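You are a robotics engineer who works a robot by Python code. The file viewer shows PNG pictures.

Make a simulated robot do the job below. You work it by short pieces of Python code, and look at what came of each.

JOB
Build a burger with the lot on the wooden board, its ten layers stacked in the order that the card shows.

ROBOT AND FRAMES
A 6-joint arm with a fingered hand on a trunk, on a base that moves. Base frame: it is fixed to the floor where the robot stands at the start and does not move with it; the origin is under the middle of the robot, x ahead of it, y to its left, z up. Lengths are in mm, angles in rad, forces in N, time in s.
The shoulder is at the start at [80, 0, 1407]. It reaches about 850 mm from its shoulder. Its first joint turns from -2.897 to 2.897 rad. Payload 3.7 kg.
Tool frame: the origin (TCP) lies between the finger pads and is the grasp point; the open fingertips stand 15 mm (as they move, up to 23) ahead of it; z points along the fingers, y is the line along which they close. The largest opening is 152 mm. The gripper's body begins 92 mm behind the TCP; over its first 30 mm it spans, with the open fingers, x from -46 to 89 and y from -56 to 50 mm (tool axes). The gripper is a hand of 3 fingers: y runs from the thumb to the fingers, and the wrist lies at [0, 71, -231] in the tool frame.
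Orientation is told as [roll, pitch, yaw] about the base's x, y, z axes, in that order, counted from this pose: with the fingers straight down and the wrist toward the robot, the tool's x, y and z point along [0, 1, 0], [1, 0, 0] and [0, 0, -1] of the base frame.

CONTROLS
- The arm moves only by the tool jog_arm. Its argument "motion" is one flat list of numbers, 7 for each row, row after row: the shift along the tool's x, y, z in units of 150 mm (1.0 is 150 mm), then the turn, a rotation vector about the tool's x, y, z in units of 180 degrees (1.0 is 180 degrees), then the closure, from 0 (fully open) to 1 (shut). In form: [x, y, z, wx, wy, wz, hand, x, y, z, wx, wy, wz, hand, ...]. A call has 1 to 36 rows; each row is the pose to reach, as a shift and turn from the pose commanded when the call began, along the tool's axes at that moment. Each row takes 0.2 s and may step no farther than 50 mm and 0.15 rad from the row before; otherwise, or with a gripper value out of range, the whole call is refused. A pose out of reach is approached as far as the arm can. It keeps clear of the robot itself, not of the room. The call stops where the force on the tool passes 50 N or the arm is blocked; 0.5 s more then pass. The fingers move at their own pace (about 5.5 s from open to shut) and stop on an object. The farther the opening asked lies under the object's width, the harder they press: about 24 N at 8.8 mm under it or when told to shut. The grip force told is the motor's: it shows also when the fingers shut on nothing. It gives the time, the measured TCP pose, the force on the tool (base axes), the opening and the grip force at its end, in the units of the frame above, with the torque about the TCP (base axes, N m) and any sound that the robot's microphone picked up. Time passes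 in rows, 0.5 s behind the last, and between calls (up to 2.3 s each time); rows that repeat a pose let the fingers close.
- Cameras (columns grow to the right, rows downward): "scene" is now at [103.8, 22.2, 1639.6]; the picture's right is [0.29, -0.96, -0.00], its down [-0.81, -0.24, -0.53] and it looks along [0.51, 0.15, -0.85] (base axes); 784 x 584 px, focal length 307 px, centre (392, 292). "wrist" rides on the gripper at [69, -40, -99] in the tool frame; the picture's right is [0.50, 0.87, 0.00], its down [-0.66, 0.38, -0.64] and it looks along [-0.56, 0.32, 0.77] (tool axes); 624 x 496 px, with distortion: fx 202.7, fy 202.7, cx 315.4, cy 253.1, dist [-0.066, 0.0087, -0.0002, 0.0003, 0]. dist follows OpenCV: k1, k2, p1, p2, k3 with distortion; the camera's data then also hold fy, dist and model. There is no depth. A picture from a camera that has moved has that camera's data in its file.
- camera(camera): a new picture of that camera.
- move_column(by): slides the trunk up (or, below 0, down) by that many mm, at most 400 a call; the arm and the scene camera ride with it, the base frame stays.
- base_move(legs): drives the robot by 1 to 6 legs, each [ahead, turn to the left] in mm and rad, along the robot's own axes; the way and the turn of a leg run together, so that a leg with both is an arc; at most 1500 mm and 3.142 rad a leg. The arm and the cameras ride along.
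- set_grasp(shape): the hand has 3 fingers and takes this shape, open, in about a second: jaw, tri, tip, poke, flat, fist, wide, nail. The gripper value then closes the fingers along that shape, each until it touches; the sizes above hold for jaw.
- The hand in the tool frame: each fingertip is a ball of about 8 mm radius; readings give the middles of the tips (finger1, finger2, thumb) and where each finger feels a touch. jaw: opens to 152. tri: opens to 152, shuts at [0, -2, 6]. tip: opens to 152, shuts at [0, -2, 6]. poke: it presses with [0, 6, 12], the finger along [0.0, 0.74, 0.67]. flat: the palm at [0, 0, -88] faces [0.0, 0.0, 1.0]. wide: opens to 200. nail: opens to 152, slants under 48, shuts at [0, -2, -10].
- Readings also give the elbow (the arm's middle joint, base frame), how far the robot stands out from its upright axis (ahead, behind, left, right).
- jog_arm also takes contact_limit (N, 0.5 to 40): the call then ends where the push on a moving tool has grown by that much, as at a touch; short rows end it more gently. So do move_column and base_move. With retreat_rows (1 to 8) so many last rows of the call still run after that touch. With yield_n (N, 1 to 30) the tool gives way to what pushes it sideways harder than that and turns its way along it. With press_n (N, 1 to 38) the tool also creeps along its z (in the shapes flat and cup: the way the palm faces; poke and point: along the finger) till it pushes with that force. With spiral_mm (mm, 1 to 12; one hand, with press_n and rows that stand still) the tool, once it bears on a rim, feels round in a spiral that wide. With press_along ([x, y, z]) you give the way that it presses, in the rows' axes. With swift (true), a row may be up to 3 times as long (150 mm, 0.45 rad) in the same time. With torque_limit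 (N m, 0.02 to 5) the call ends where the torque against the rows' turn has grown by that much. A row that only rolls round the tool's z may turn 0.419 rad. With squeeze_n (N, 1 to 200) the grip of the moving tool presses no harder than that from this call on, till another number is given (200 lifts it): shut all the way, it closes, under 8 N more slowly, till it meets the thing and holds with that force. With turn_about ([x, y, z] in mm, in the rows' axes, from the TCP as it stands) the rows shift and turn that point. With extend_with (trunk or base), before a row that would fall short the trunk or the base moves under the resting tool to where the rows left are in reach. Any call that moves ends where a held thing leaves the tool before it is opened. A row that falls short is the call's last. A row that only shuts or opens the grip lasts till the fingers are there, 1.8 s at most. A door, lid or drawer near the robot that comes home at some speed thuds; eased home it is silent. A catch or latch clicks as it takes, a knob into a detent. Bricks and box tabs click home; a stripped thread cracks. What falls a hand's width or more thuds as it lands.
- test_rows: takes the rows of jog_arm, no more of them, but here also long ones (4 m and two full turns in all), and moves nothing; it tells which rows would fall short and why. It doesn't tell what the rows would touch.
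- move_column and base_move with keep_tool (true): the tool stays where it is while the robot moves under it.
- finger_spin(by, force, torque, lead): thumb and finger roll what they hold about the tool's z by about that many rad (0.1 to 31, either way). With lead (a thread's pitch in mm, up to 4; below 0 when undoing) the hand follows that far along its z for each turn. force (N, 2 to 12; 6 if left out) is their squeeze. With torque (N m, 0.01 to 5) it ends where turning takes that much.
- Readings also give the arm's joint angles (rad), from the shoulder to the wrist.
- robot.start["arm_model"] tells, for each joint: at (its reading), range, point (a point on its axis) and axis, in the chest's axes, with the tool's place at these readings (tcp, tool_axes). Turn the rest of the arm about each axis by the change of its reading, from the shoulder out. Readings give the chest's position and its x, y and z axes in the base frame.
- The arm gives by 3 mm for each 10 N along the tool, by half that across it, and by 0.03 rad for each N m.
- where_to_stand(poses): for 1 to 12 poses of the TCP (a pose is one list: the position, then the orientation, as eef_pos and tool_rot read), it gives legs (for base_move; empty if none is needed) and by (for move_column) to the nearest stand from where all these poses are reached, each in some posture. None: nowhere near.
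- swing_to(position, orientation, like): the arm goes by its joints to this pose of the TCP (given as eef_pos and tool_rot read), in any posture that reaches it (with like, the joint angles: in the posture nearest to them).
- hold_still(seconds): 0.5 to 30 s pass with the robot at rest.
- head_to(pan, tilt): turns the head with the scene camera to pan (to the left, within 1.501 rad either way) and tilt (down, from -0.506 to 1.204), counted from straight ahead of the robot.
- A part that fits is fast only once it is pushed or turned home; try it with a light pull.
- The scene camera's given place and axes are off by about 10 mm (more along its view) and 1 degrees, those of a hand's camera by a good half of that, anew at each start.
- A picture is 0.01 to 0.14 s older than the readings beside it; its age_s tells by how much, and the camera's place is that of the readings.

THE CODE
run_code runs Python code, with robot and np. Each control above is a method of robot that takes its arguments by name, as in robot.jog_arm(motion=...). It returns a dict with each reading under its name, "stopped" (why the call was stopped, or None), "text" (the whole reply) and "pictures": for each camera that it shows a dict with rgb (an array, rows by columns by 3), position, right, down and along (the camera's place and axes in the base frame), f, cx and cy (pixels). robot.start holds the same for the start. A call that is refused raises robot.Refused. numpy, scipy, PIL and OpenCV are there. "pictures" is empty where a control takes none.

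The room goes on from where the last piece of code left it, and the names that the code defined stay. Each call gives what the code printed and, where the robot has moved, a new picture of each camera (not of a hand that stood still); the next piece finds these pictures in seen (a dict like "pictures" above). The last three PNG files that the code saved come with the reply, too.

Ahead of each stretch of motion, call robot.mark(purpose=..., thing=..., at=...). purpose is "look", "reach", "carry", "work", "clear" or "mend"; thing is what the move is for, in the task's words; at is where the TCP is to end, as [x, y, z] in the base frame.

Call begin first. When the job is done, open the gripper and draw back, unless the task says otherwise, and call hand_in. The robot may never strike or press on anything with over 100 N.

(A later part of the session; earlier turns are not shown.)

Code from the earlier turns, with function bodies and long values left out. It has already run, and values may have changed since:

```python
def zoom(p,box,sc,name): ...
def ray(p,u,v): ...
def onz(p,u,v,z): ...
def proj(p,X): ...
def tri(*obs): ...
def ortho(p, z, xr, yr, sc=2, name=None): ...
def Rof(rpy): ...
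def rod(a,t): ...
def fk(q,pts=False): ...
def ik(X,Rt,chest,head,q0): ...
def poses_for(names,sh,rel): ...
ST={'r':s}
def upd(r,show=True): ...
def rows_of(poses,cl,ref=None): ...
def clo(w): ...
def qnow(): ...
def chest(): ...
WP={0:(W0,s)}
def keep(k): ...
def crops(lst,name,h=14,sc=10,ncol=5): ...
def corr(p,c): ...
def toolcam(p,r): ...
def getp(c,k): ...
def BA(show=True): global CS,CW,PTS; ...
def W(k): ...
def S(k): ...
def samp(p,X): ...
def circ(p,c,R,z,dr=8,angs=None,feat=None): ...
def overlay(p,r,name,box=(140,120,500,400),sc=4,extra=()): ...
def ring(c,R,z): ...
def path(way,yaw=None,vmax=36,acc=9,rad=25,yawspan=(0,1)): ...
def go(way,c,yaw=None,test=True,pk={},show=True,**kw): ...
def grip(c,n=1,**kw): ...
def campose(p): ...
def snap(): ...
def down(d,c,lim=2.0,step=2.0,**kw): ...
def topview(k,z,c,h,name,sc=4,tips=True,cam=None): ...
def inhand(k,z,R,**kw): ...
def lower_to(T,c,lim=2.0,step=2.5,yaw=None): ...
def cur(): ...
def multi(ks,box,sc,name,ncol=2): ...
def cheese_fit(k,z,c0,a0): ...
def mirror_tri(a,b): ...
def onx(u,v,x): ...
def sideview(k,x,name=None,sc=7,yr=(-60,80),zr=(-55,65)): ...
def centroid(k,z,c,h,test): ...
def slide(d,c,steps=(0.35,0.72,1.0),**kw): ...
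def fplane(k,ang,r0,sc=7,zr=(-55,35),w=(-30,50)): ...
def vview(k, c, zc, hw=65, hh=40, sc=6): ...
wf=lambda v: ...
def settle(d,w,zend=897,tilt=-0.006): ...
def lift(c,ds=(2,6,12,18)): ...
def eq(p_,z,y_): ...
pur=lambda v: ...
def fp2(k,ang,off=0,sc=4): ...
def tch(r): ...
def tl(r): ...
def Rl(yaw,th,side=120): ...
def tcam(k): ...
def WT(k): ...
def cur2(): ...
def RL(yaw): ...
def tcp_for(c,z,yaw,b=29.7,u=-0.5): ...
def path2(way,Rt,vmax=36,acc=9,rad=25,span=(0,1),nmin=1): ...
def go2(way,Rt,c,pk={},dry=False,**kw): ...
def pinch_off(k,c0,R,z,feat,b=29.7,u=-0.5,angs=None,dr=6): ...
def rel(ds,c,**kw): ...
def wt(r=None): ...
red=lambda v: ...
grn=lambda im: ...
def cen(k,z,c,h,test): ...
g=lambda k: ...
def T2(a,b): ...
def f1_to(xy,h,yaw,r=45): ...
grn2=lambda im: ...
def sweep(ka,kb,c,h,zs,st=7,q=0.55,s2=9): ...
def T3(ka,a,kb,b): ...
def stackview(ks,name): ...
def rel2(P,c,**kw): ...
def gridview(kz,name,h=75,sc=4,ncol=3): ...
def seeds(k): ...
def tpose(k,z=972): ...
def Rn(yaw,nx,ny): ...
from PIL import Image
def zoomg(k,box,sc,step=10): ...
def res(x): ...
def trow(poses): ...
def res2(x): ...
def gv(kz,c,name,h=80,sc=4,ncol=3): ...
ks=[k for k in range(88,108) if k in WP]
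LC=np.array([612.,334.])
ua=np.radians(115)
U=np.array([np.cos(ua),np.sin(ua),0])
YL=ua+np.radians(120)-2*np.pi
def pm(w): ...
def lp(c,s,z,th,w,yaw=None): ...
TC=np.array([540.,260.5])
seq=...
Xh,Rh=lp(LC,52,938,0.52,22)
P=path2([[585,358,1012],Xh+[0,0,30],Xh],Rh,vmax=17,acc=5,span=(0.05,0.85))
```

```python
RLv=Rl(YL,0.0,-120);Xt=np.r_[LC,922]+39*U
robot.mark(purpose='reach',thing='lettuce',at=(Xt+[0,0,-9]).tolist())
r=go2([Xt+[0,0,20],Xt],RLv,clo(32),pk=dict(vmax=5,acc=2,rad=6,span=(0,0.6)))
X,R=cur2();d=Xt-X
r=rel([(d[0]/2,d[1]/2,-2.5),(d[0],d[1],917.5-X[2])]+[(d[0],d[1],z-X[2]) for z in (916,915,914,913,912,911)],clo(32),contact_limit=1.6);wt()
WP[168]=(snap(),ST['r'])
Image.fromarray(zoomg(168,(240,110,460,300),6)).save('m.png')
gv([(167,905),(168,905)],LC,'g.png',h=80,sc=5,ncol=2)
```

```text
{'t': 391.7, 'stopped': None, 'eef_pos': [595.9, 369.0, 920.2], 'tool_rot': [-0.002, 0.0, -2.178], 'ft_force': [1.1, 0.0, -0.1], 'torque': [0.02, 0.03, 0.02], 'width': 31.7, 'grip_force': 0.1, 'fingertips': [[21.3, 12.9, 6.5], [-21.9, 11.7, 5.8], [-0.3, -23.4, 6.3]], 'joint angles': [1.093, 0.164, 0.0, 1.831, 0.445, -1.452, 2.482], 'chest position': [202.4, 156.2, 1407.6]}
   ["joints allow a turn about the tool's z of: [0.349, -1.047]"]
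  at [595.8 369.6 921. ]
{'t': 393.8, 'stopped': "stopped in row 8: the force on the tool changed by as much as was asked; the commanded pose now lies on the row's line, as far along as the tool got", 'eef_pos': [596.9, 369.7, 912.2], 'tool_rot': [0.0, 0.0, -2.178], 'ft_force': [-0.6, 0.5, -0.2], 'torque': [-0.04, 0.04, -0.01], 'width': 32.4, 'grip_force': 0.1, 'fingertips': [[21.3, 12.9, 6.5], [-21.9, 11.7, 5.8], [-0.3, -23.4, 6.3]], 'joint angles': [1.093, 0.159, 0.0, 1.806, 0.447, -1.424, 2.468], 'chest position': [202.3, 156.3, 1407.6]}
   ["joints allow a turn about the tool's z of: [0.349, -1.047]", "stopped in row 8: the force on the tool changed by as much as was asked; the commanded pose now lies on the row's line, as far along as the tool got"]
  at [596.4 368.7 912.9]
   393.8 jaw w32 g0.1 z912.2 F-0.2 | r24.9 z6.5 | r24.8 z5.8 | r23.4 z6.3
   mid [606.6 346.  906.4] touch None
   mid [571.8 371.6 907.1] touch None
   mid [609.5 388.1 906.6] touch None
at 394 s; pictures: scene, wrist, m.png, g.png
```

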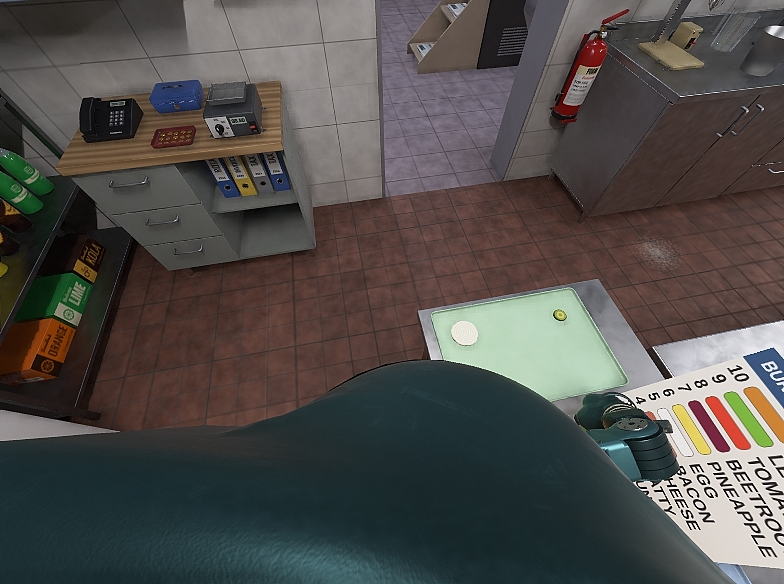

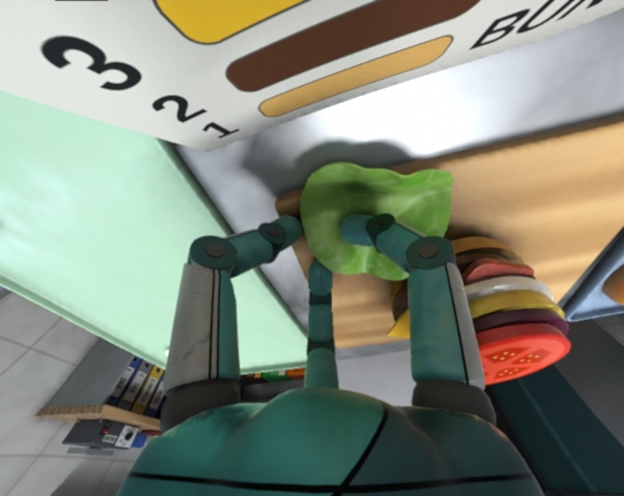

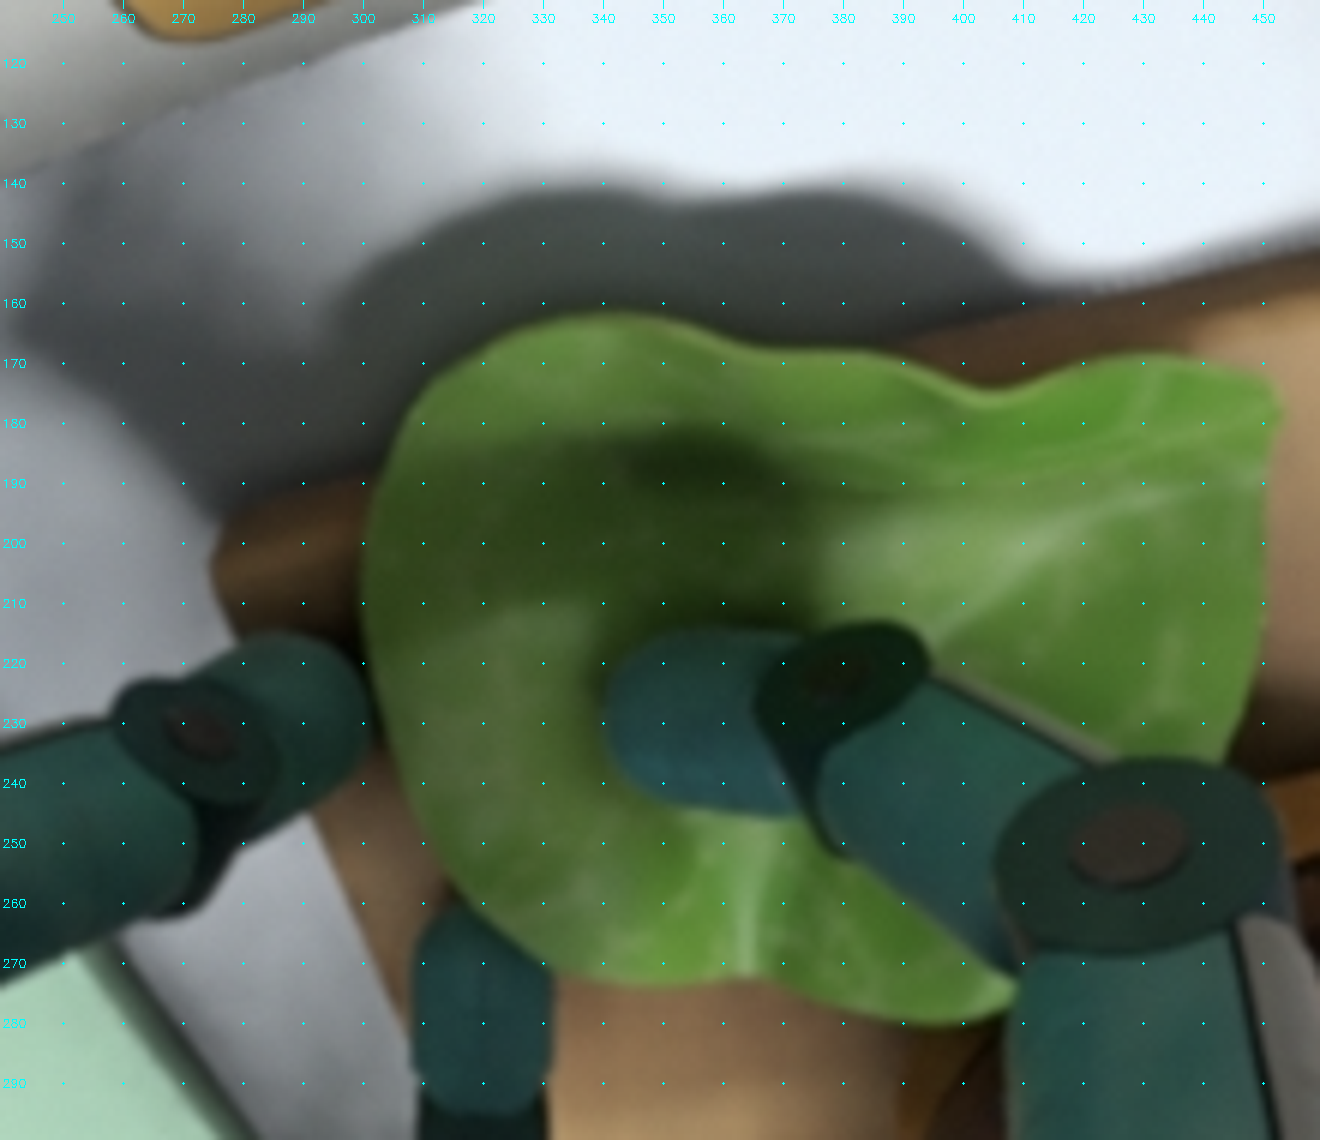

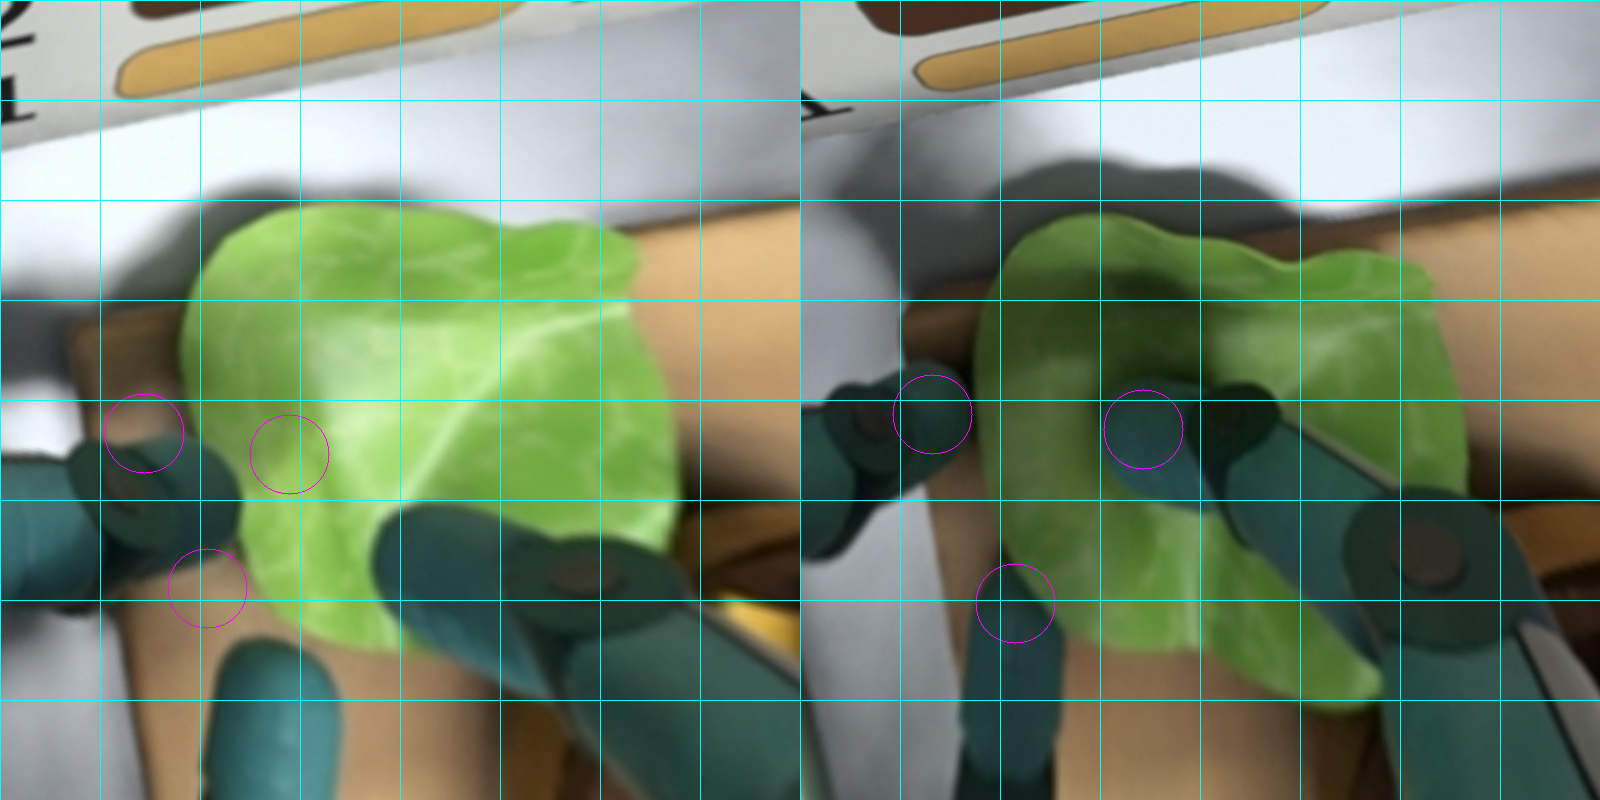

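```python
r=rel([-U*s for s in (1.5,3.5,5.5,7.5,8)],[clo(w) for w in (28,23.5,19,14,14)],press_n=1.5,squeeze_n=8);wt()
WP[169]=(snap(),ST['r'])
multi([168,169],(240,120,480,320),4,'m.png',2)
```

```text
{'t': 395.6, 'stopped': None, 'eef_pos': [599.2, 363.5, 910.1], 'tool_rot': [0.0, 0.0, -2.178], 'ft_force': [0.0, 0.7, 0.4], 'torque': [0.03, 0.01, -0.01], 'width': 17.3, 'grip_force': 7.7, 'fingertips': [[8.8, 4.4, 2.3], [-7.3, 5.2, 2.0], [0.2, -10.9, 3.2]], 'joint angles': [1.114, 0.162, 0.0, 1.796, 0.457, -1.424, 2.447], 'chest position': [202.3, 156.3, 1407.6]}
   ["joints allow a turn about the tool's z of: [0.524, -1.047]"]
  at [598.9 362.7 911. ]
   395.6 jaw w17 g7.7 z910.1 F0.4 | r9.8 z2.3 | r8.9 z2.0 | r10.9 z3.2
   mid [603.6 354.  908.7] touch None
   mid [589.9 362.6 909. ] touch None
   mid [605.3 371.5 907.7] touch None
at 396 s; pictures: scene, wrist, m.png
```

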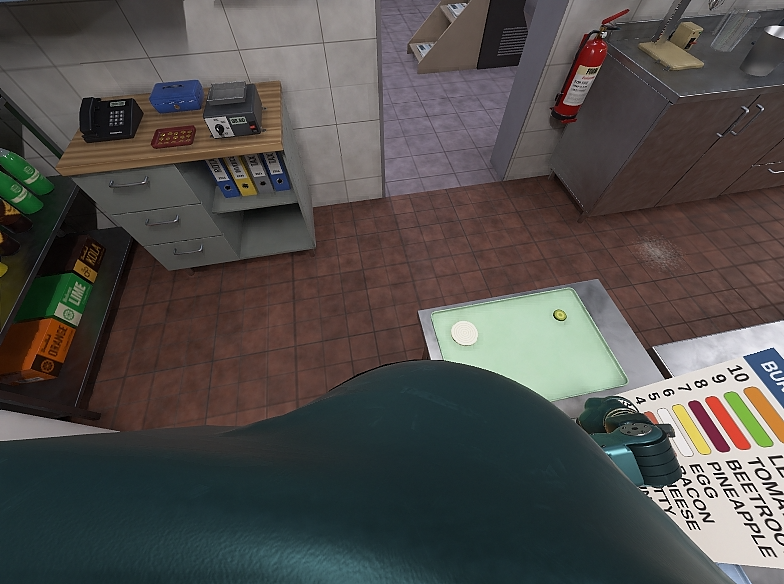

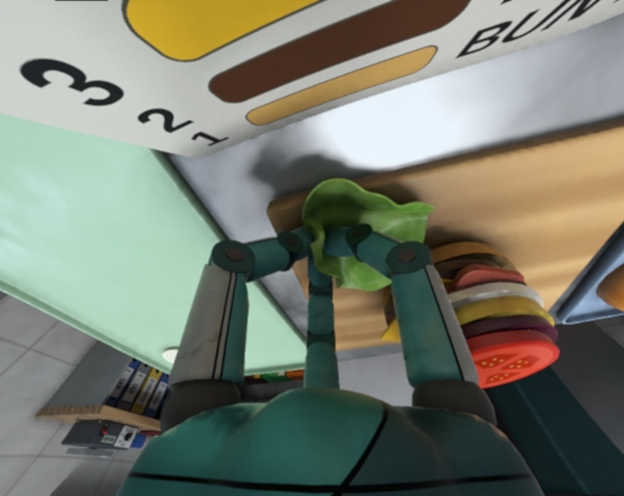

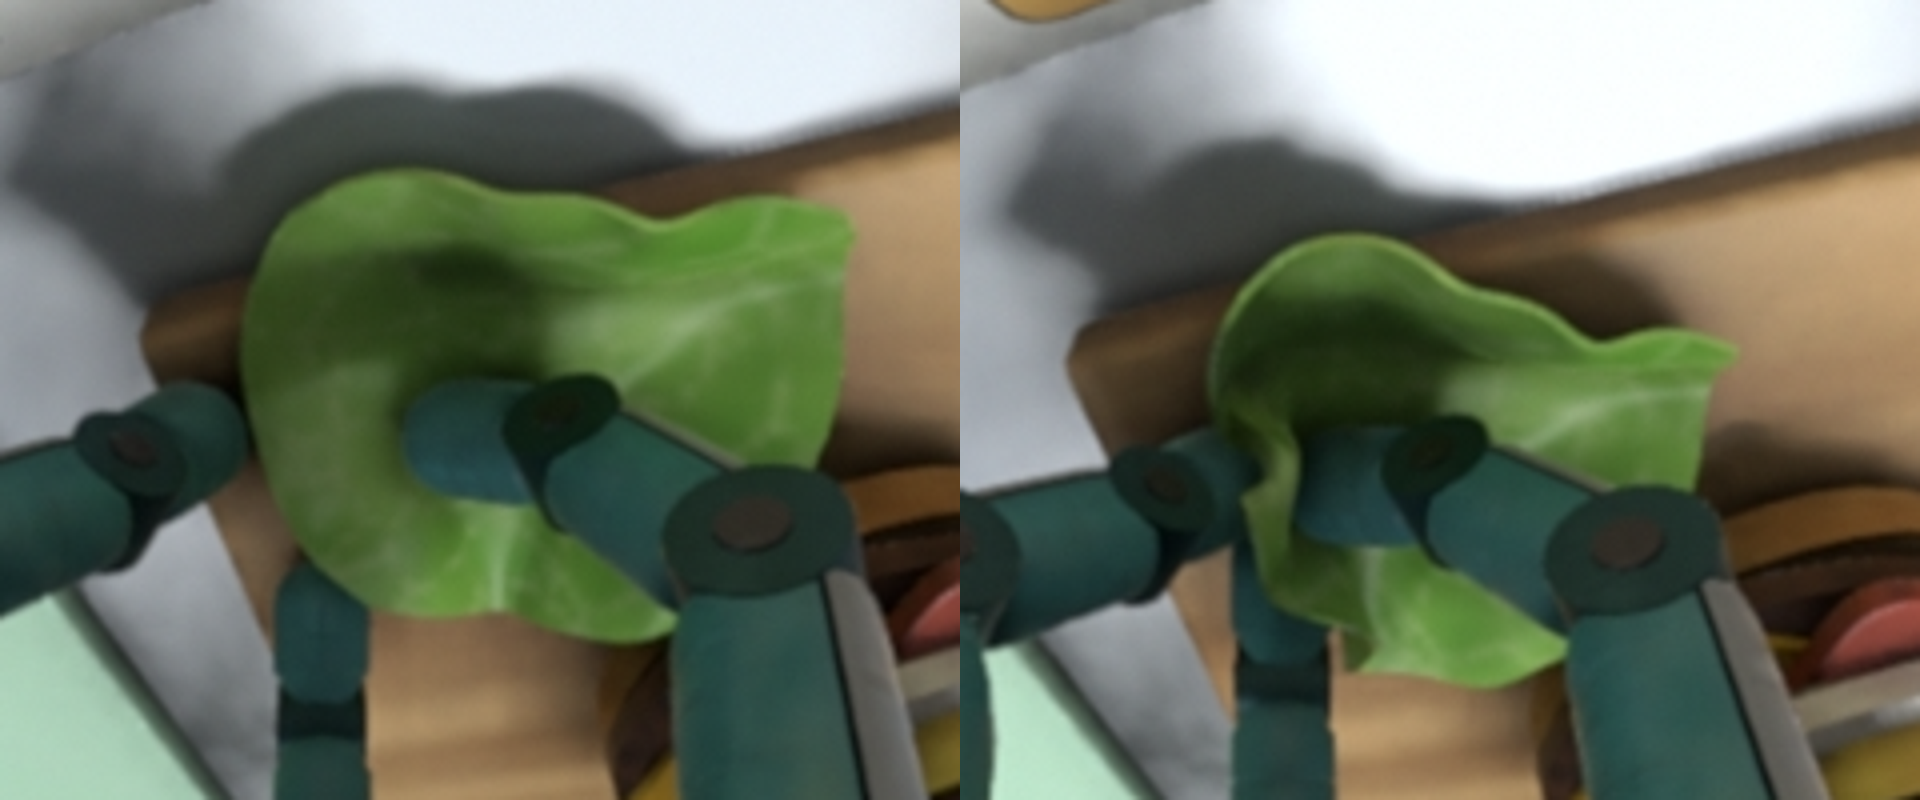

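```python
robot.mark(purpose='carry',thing='lettuce',at=[531,279,992])
r=go2([cur2()[0]+[0,4,30],cur2()[0]+[0,4,98]],Rl(YL,0.12,-120),clo(14),pk=dict(vmax=18,acc=4),squeeze_n=7);wt();print(tl(r))
WP[170]=(snap(),ST['r'])
multi([169,170],(240,120,480,320),4,'m.png',2)
```

```text
{'t': 397.7, 'stopped': 'stopped in row 7: the held thing left the tool; the commanded pose is now the measured one', 'eef_pos': [599.5, 368.1, 974.4], 'tool_rot': [0.065, -0.04, -2.186], 'ft_force': [-0.4, -0.2, -0.4], 'torque': [-0.03, -0.01, 0.01], 'width': 12.2, 'grip_force': 0.2, 'fingertips': [[13.3, 7.3, 5.6], [-12.0, 7.3, 6.2], [-0.1, -15.5, 6.1]], 'joint angles': [1.052, 0.223, 0.0, 1.977, 0.356, -1.623, 2.56], 'chest position': [202.3, 156.3, 1407.6]}
   ["joints allow a turn about the tool's z of: [0.349, -0.698]", 'stopped in row 7: the held thing left the tool; the commanded pose is now the measured one']
  at [598.2 367.7 975.2]
   mid [605.  353.7 970.8] touch None
   mid [584.4 368.3 968.6] touch None
   mid [607.3 380.  968.5] touch None
397.7 jaw w12 g0.2 z974.4 F-0.4 | r15.2 z5.6 | r14.0 z6.2 | r15.5 z6.1
at 398 s; pictures: scene, wrist, m.png
```

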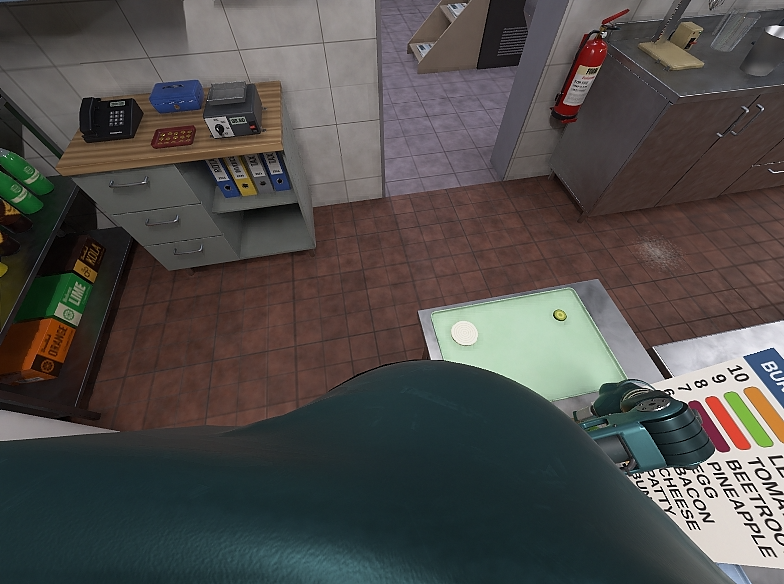

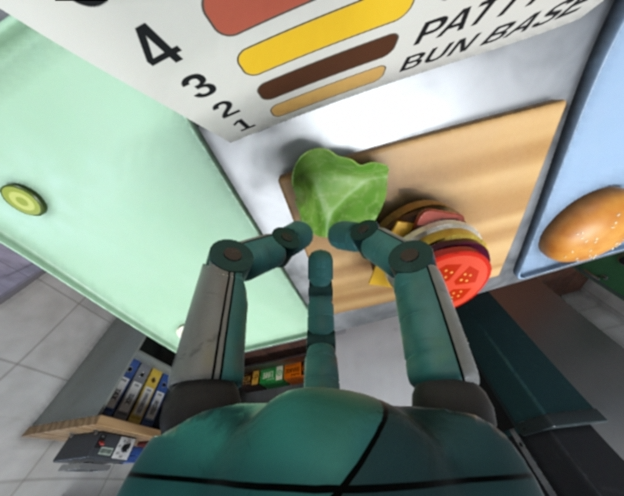

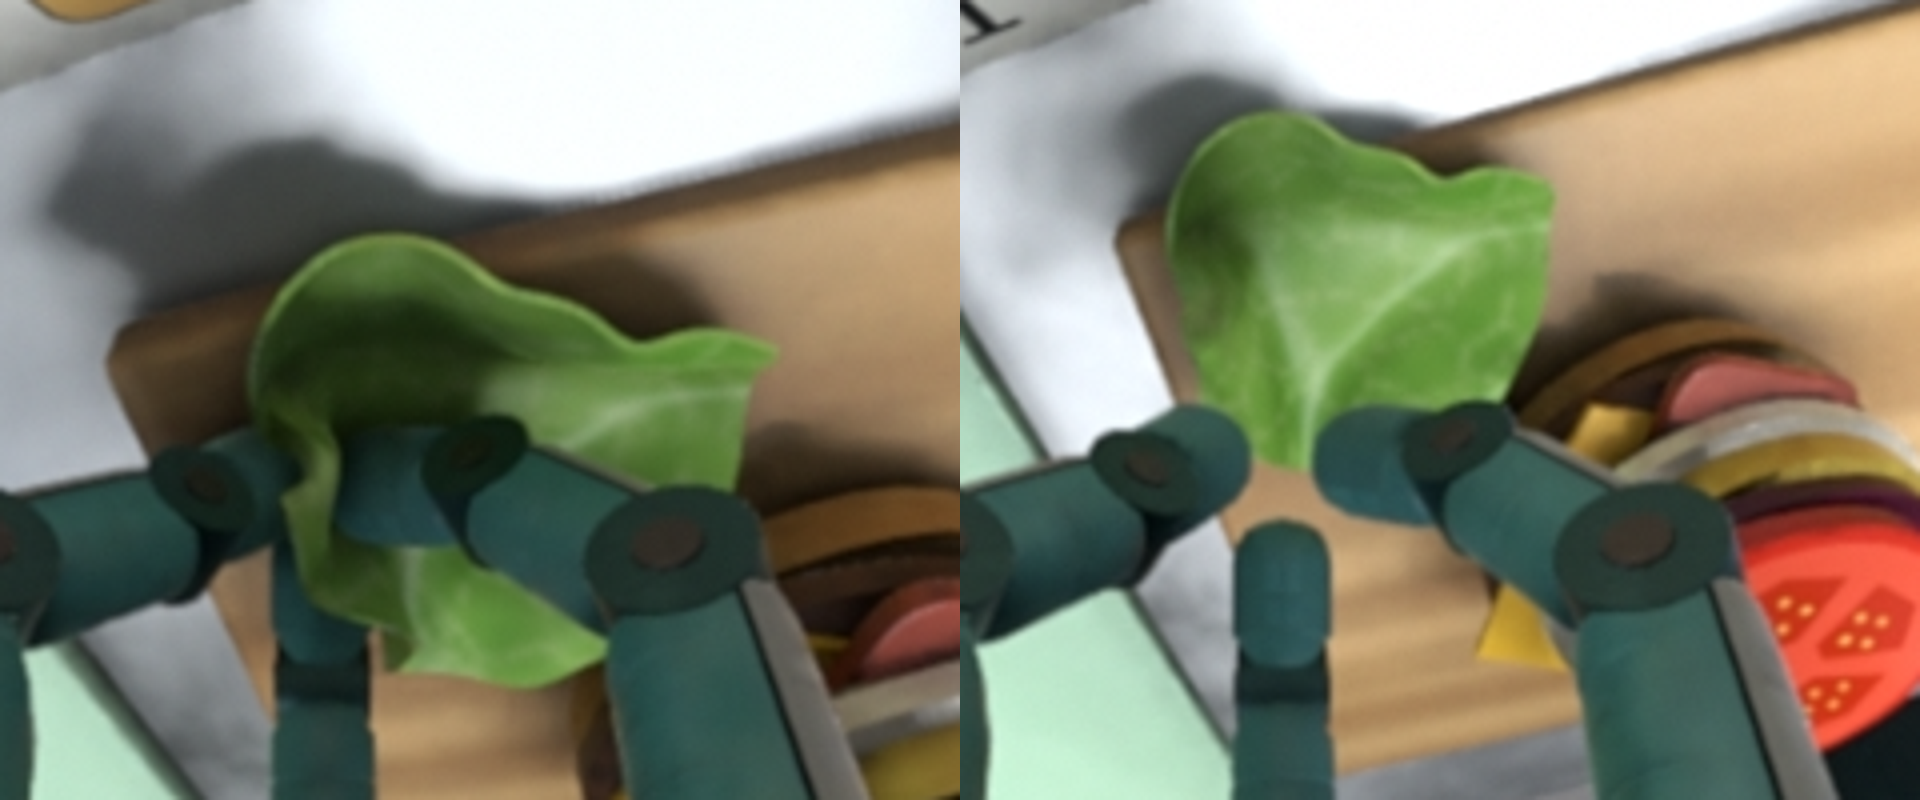

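```python
print(WT(170)['position'],WT(168)['position'])
gv([(167,899),(168,899),(170,899),(167,918),(168,918),(170,918)],LC,'g.png',h=80,sc=4,ncol=3)
```

```text
[ 680.18337844  369.26423274 1085.15184417] [ 682.29540605  363.42754095 1019.99602025]
at 398 s; pictures: g.png
```

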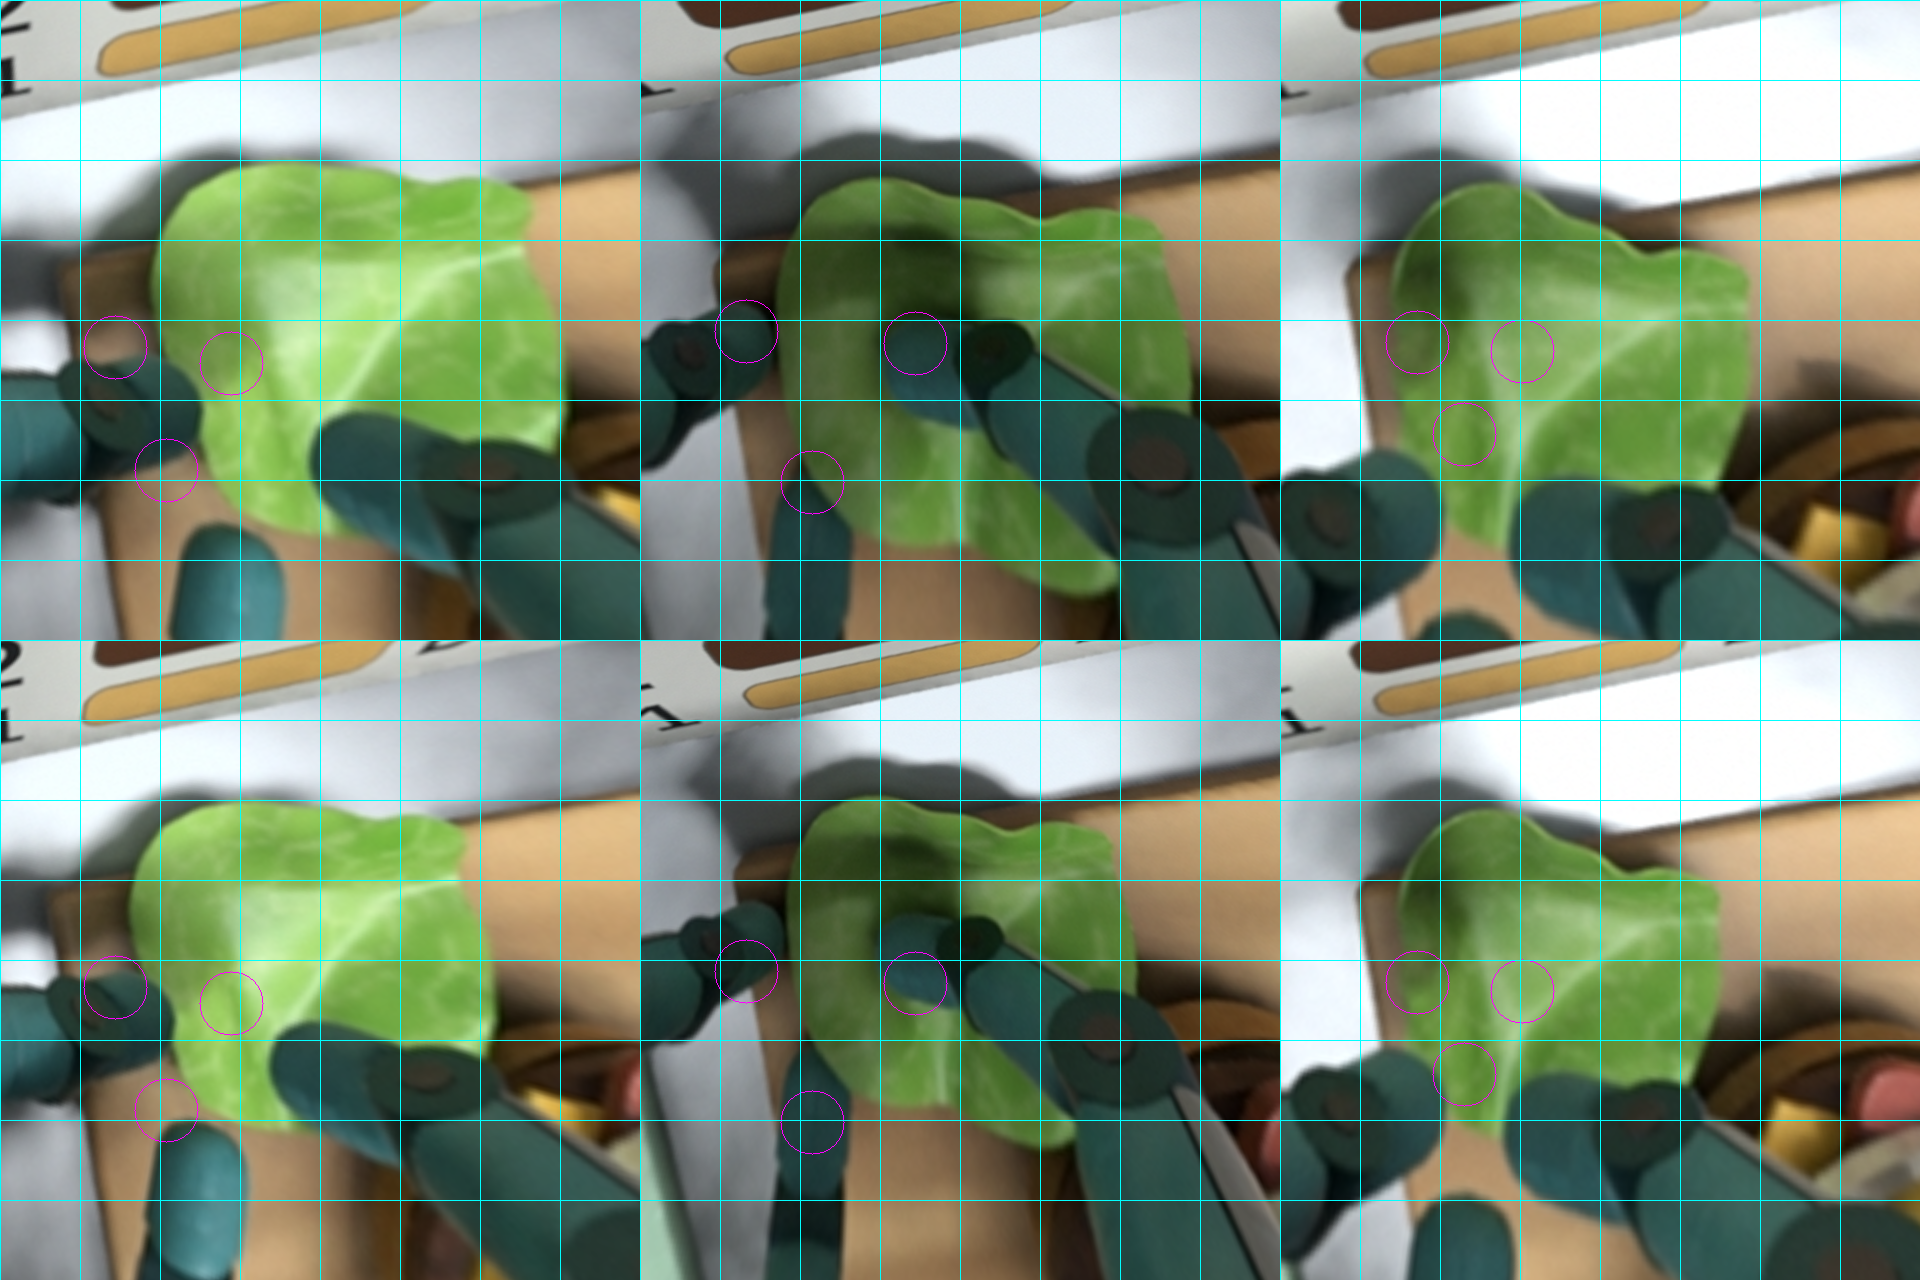

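```python
LC2=np.array([612.,346.]);ua=np.radians(106);U=np.array([np.cos(ua),np.sin(ua),0]);V=np.array([-U[1],U[0],0]);YL=ua+np.radians(120)-2*np.pi
Xt,Rt=lp(LC2,48,909.5,0.3,28);print(Xt)
robot.mark(purpose='mend',thing='lettuce',at=Xt.tolist())
r=go2([Xt+[0,0,36],Xt],Rt,clo(28),pk=dict(vmax=10,acc=3,rad=10,span=(0,0.55)),squeeze_n=8);wt()
WP[171]=(snap(),ST['r'])
multi([170,171],(240,120,480,320),4,'m.png',2)
```

```text
[601.1770611  383.74356655 918.48266969]
{'t': 400.6, 'stopped': None, 'eef_pos': [601.6, 382.7, 918.0], 'tool_rot': [0.262, -0.147, -2.357], 'ft_force': [-0.6, 0.7, 1.3], 'torque': [0.03, 0.0, 0.0], 'width': 26.7, 'grip_force': 0.0, 'fingertips': [[18.7, 11.3, 6.1], [-18.5, 11.0, 6.2], [-0.4, -22.3, 6.3]], 'joint angles': [0.836, 0.19, 0.0, 1.784, -0.037, -1.375, 2.728], 'chest position': [202.3, 156.3, 1407.6]}
   ["joints allow a turn about the tool's z of: [0.175, -1.222]"]
  at [601.4 382.9 918.8]
   mid [607.3 361.  919.4] touch None
   mid [581.1 385.7 909.8] touch None
   mid [617.3 397.  909.5] touch None
at 401 s; pictures: scene, wrist, m.png
```

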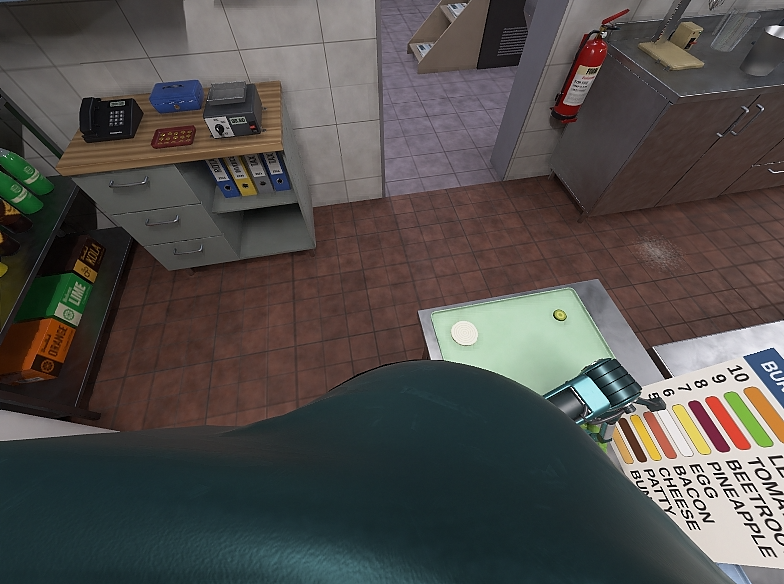

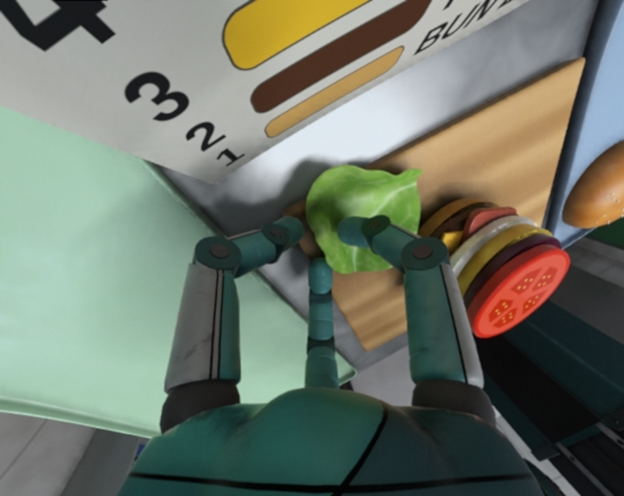

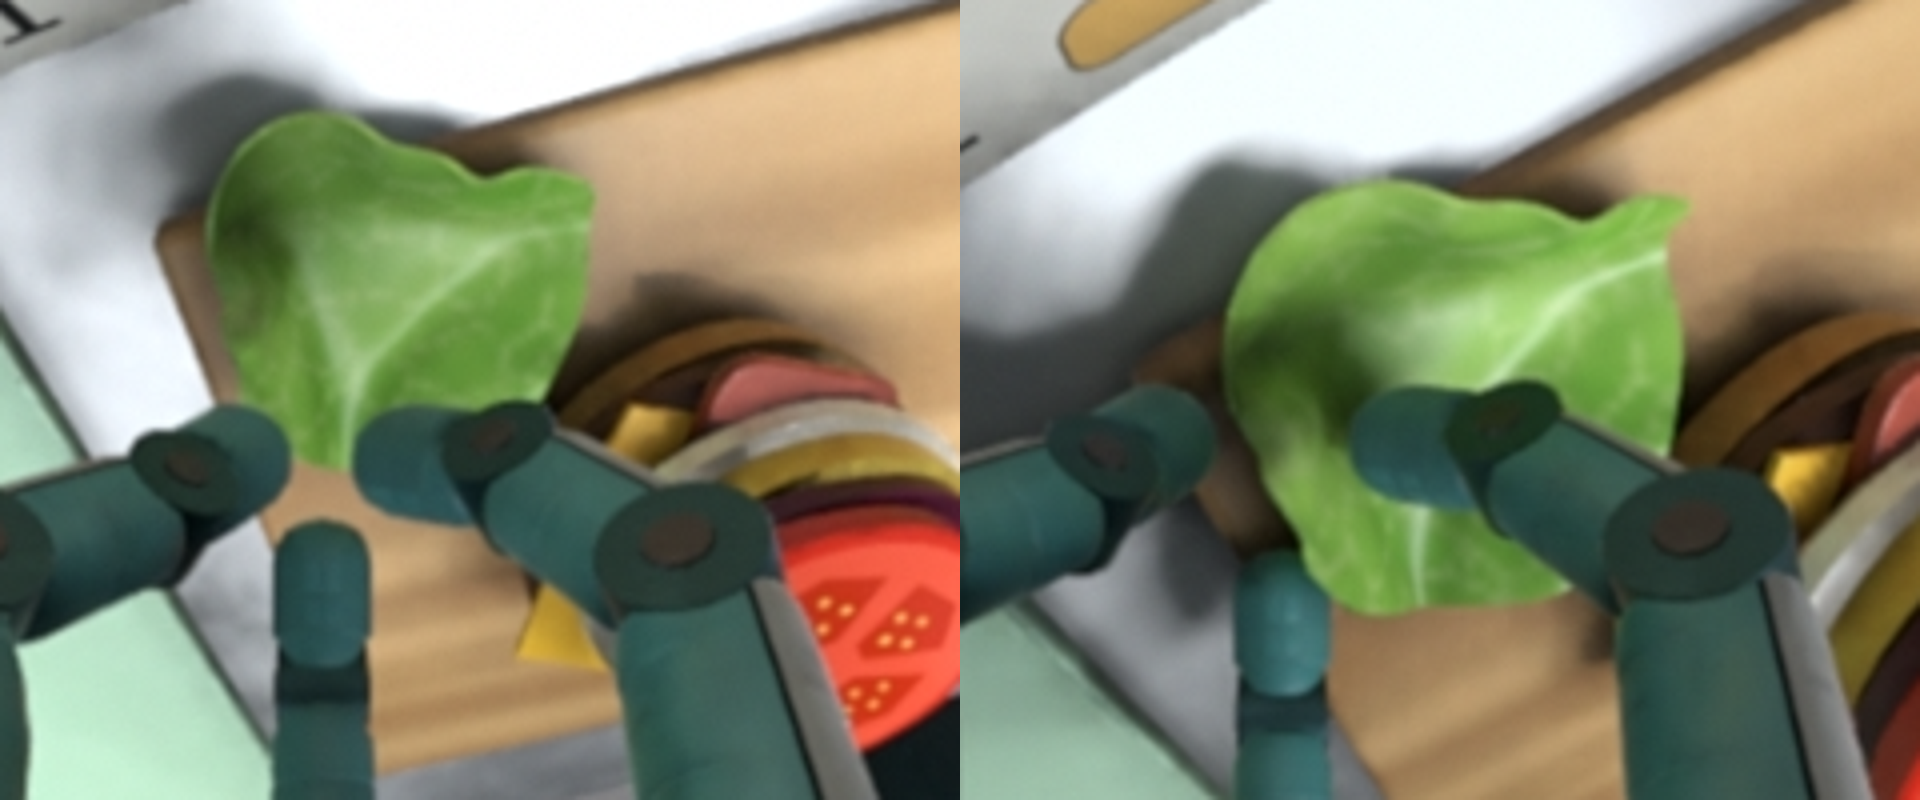

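```python
r=rel([-U*s+[0,0,z] for s,z in ((1.5,-1),(3,-1.7),(4,-2.3),(5,-2.7),(5,-2.7),(5,-2.7))],1.0,squeeze_n=8);wt()
WP[172]=(snap(),ST['r'])
robot.mark(purpose='carry',thing='lettuce',at=[532,290,995])
r=rel([(0,0,2),(0,0,7),(0,0,14),(0,0,20)],1.0);wt()
WP[173]=(snap(),ST['r'])
multi([172,173],(240,120,480,320),4,'m.png',2)
```

```text
{'t': 402.3, 'stopped': None, 'eef_pos': [601.9, 378.7, 915.7], 'tool_rot': [0.262, -0.147, -2.357], 'ft_force': [-0.2, -0.3, 0.4], 'torque': [0.0, -0.02, 0.01], 'width': 0.0, 'grip_force': 3.3, 'fingertips': [[9.2, 5.1, 8.0], [-5.9, 4.3, 7.8], [-0.2, -6.0, 7.0]], 'joint angles': [0.848, 0.183, 0.0, 1.785, -0.03, -1.37, 2.719], 'chest position': [202.3, 156.3, 1407.6]}
   ['mean force: [-0.32, 0.34, 0.94]', "joints allow a turn about the tool's z of: [0.175, -1.222]"]
  at [601.8 378.3 915.4]
   402.3 jaw w0 g3.3 z915.7 F0.4 | r10.5 z8.0 | r7.3 z7.8 | r6.0 z7.0
   mid [605.4 366.4 910.9] touch None
   mid [595.3 376.9 907.1] touch None
   mid [606.5 380.6 907.8] touch None
{'t': 403.8, 'stopped': None, 'eef_pos': [602.2, 378.7, 935.3], 'tool_rot': [0.262, -0.145, -2.357], 'ft_force': [0.4, -0.4, -0.2], 'torque': [0.02, 0.01, -0.02], 'width': 0.0, 'grip_force': 3.4, 'fingertips': [[9.3, 4.6, 8.4], [-5.9, 4.3, 7.8], [-0.5, -5.6, 8.5]], 'joint angles': [0.848, 0.199, 0.0, 1.841, -0.028, -1.44, 2.716], 'chest position': [202.2, 156.2, 1407.6]}
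   ["joints allow a turn about the tool's z of: [0.175, -1.222]"]
  at [602.  378.  935.8]
   403.8 jaw w0 g3.4 z935.3 F-0.2 | r10.4 z8.4 | r7.3 z7.8 | r5.6 z8.5
   mid [606.1 366.3 930.8] touch None
   mid [595.5 376.7 927.5] touch None
   mid [606.3 379.9 926.8] touch None
at 404 s; pictures: scene, wrist, m.png
```

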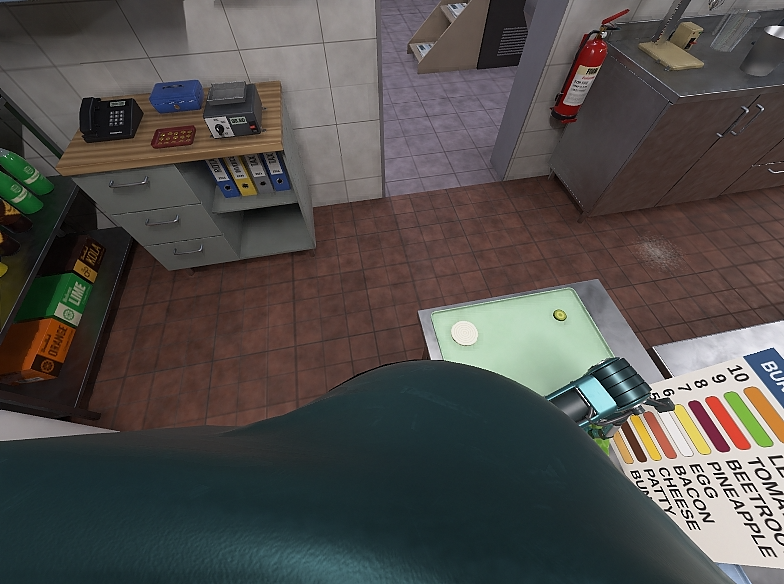

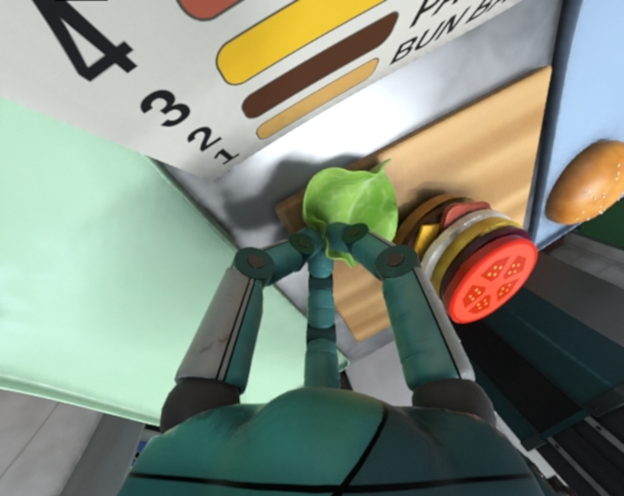

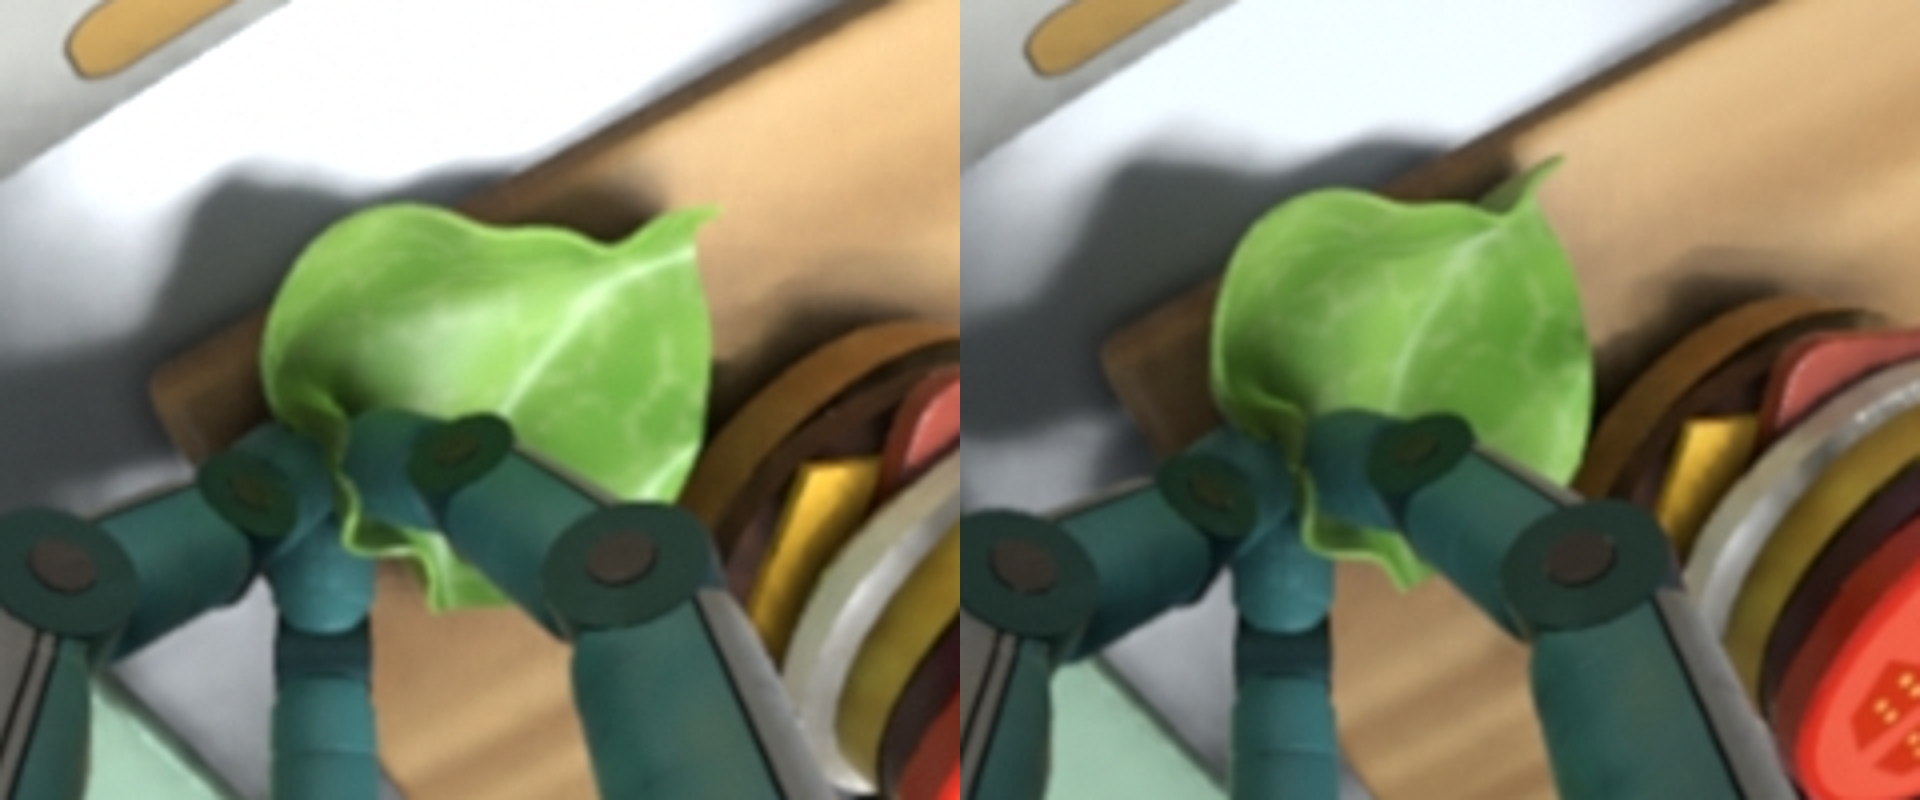

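```python
X,R=cur2();Xt=np.r_[TC,1030]+32*U
r=go2([X+[0,4,100],(X+Xt)/2*[1,1,0]+[0,0,1040]],Rl(YL,0.62,-120),1.0,pk=dict(vmax=18,acc=4,rad=30,span=(0,0.8)));wt()
WP[174]=(snap(),ST['r'])
multi([173,174],(240,120,480,320),4,'m.png',2)
```

```text
{'t': 406.6, 'stopped': None, 'eef_pos': [567.9, 336.0, 1039.0], 'tool_rot': [0.556, -0.293, -2.425], 'ft_force': [0.0, 0.9, -0.6], 'torque': [0.01, 0.02, 0.0], 'width': 0.0, 'grip_force': 3.7, 'fingertips': [[9.3, 4.6, 8.4], [-5.9, 4.3, 7.8], [-0.5, -5.6, 8.5]], 'joint angles': [0.7, 0.229, 0.0, 2.149, -0.386, -1.838, 2.566], 'chest position': [202.3, 156.3, 1407.6]}
   ["joints allow a turn about the tool's z of: [0.524, -0.349]"]
  at [ 567.1  334.7 1039.7]
   mid [ 571.4  322.1 1038.9] touch None
   mid [ 561.3  330.8 1031.6] touch None
   mid [ 572.2  333.7 1030.9] touch None
at 407 s; pictures: scene, wrist, m.png
```

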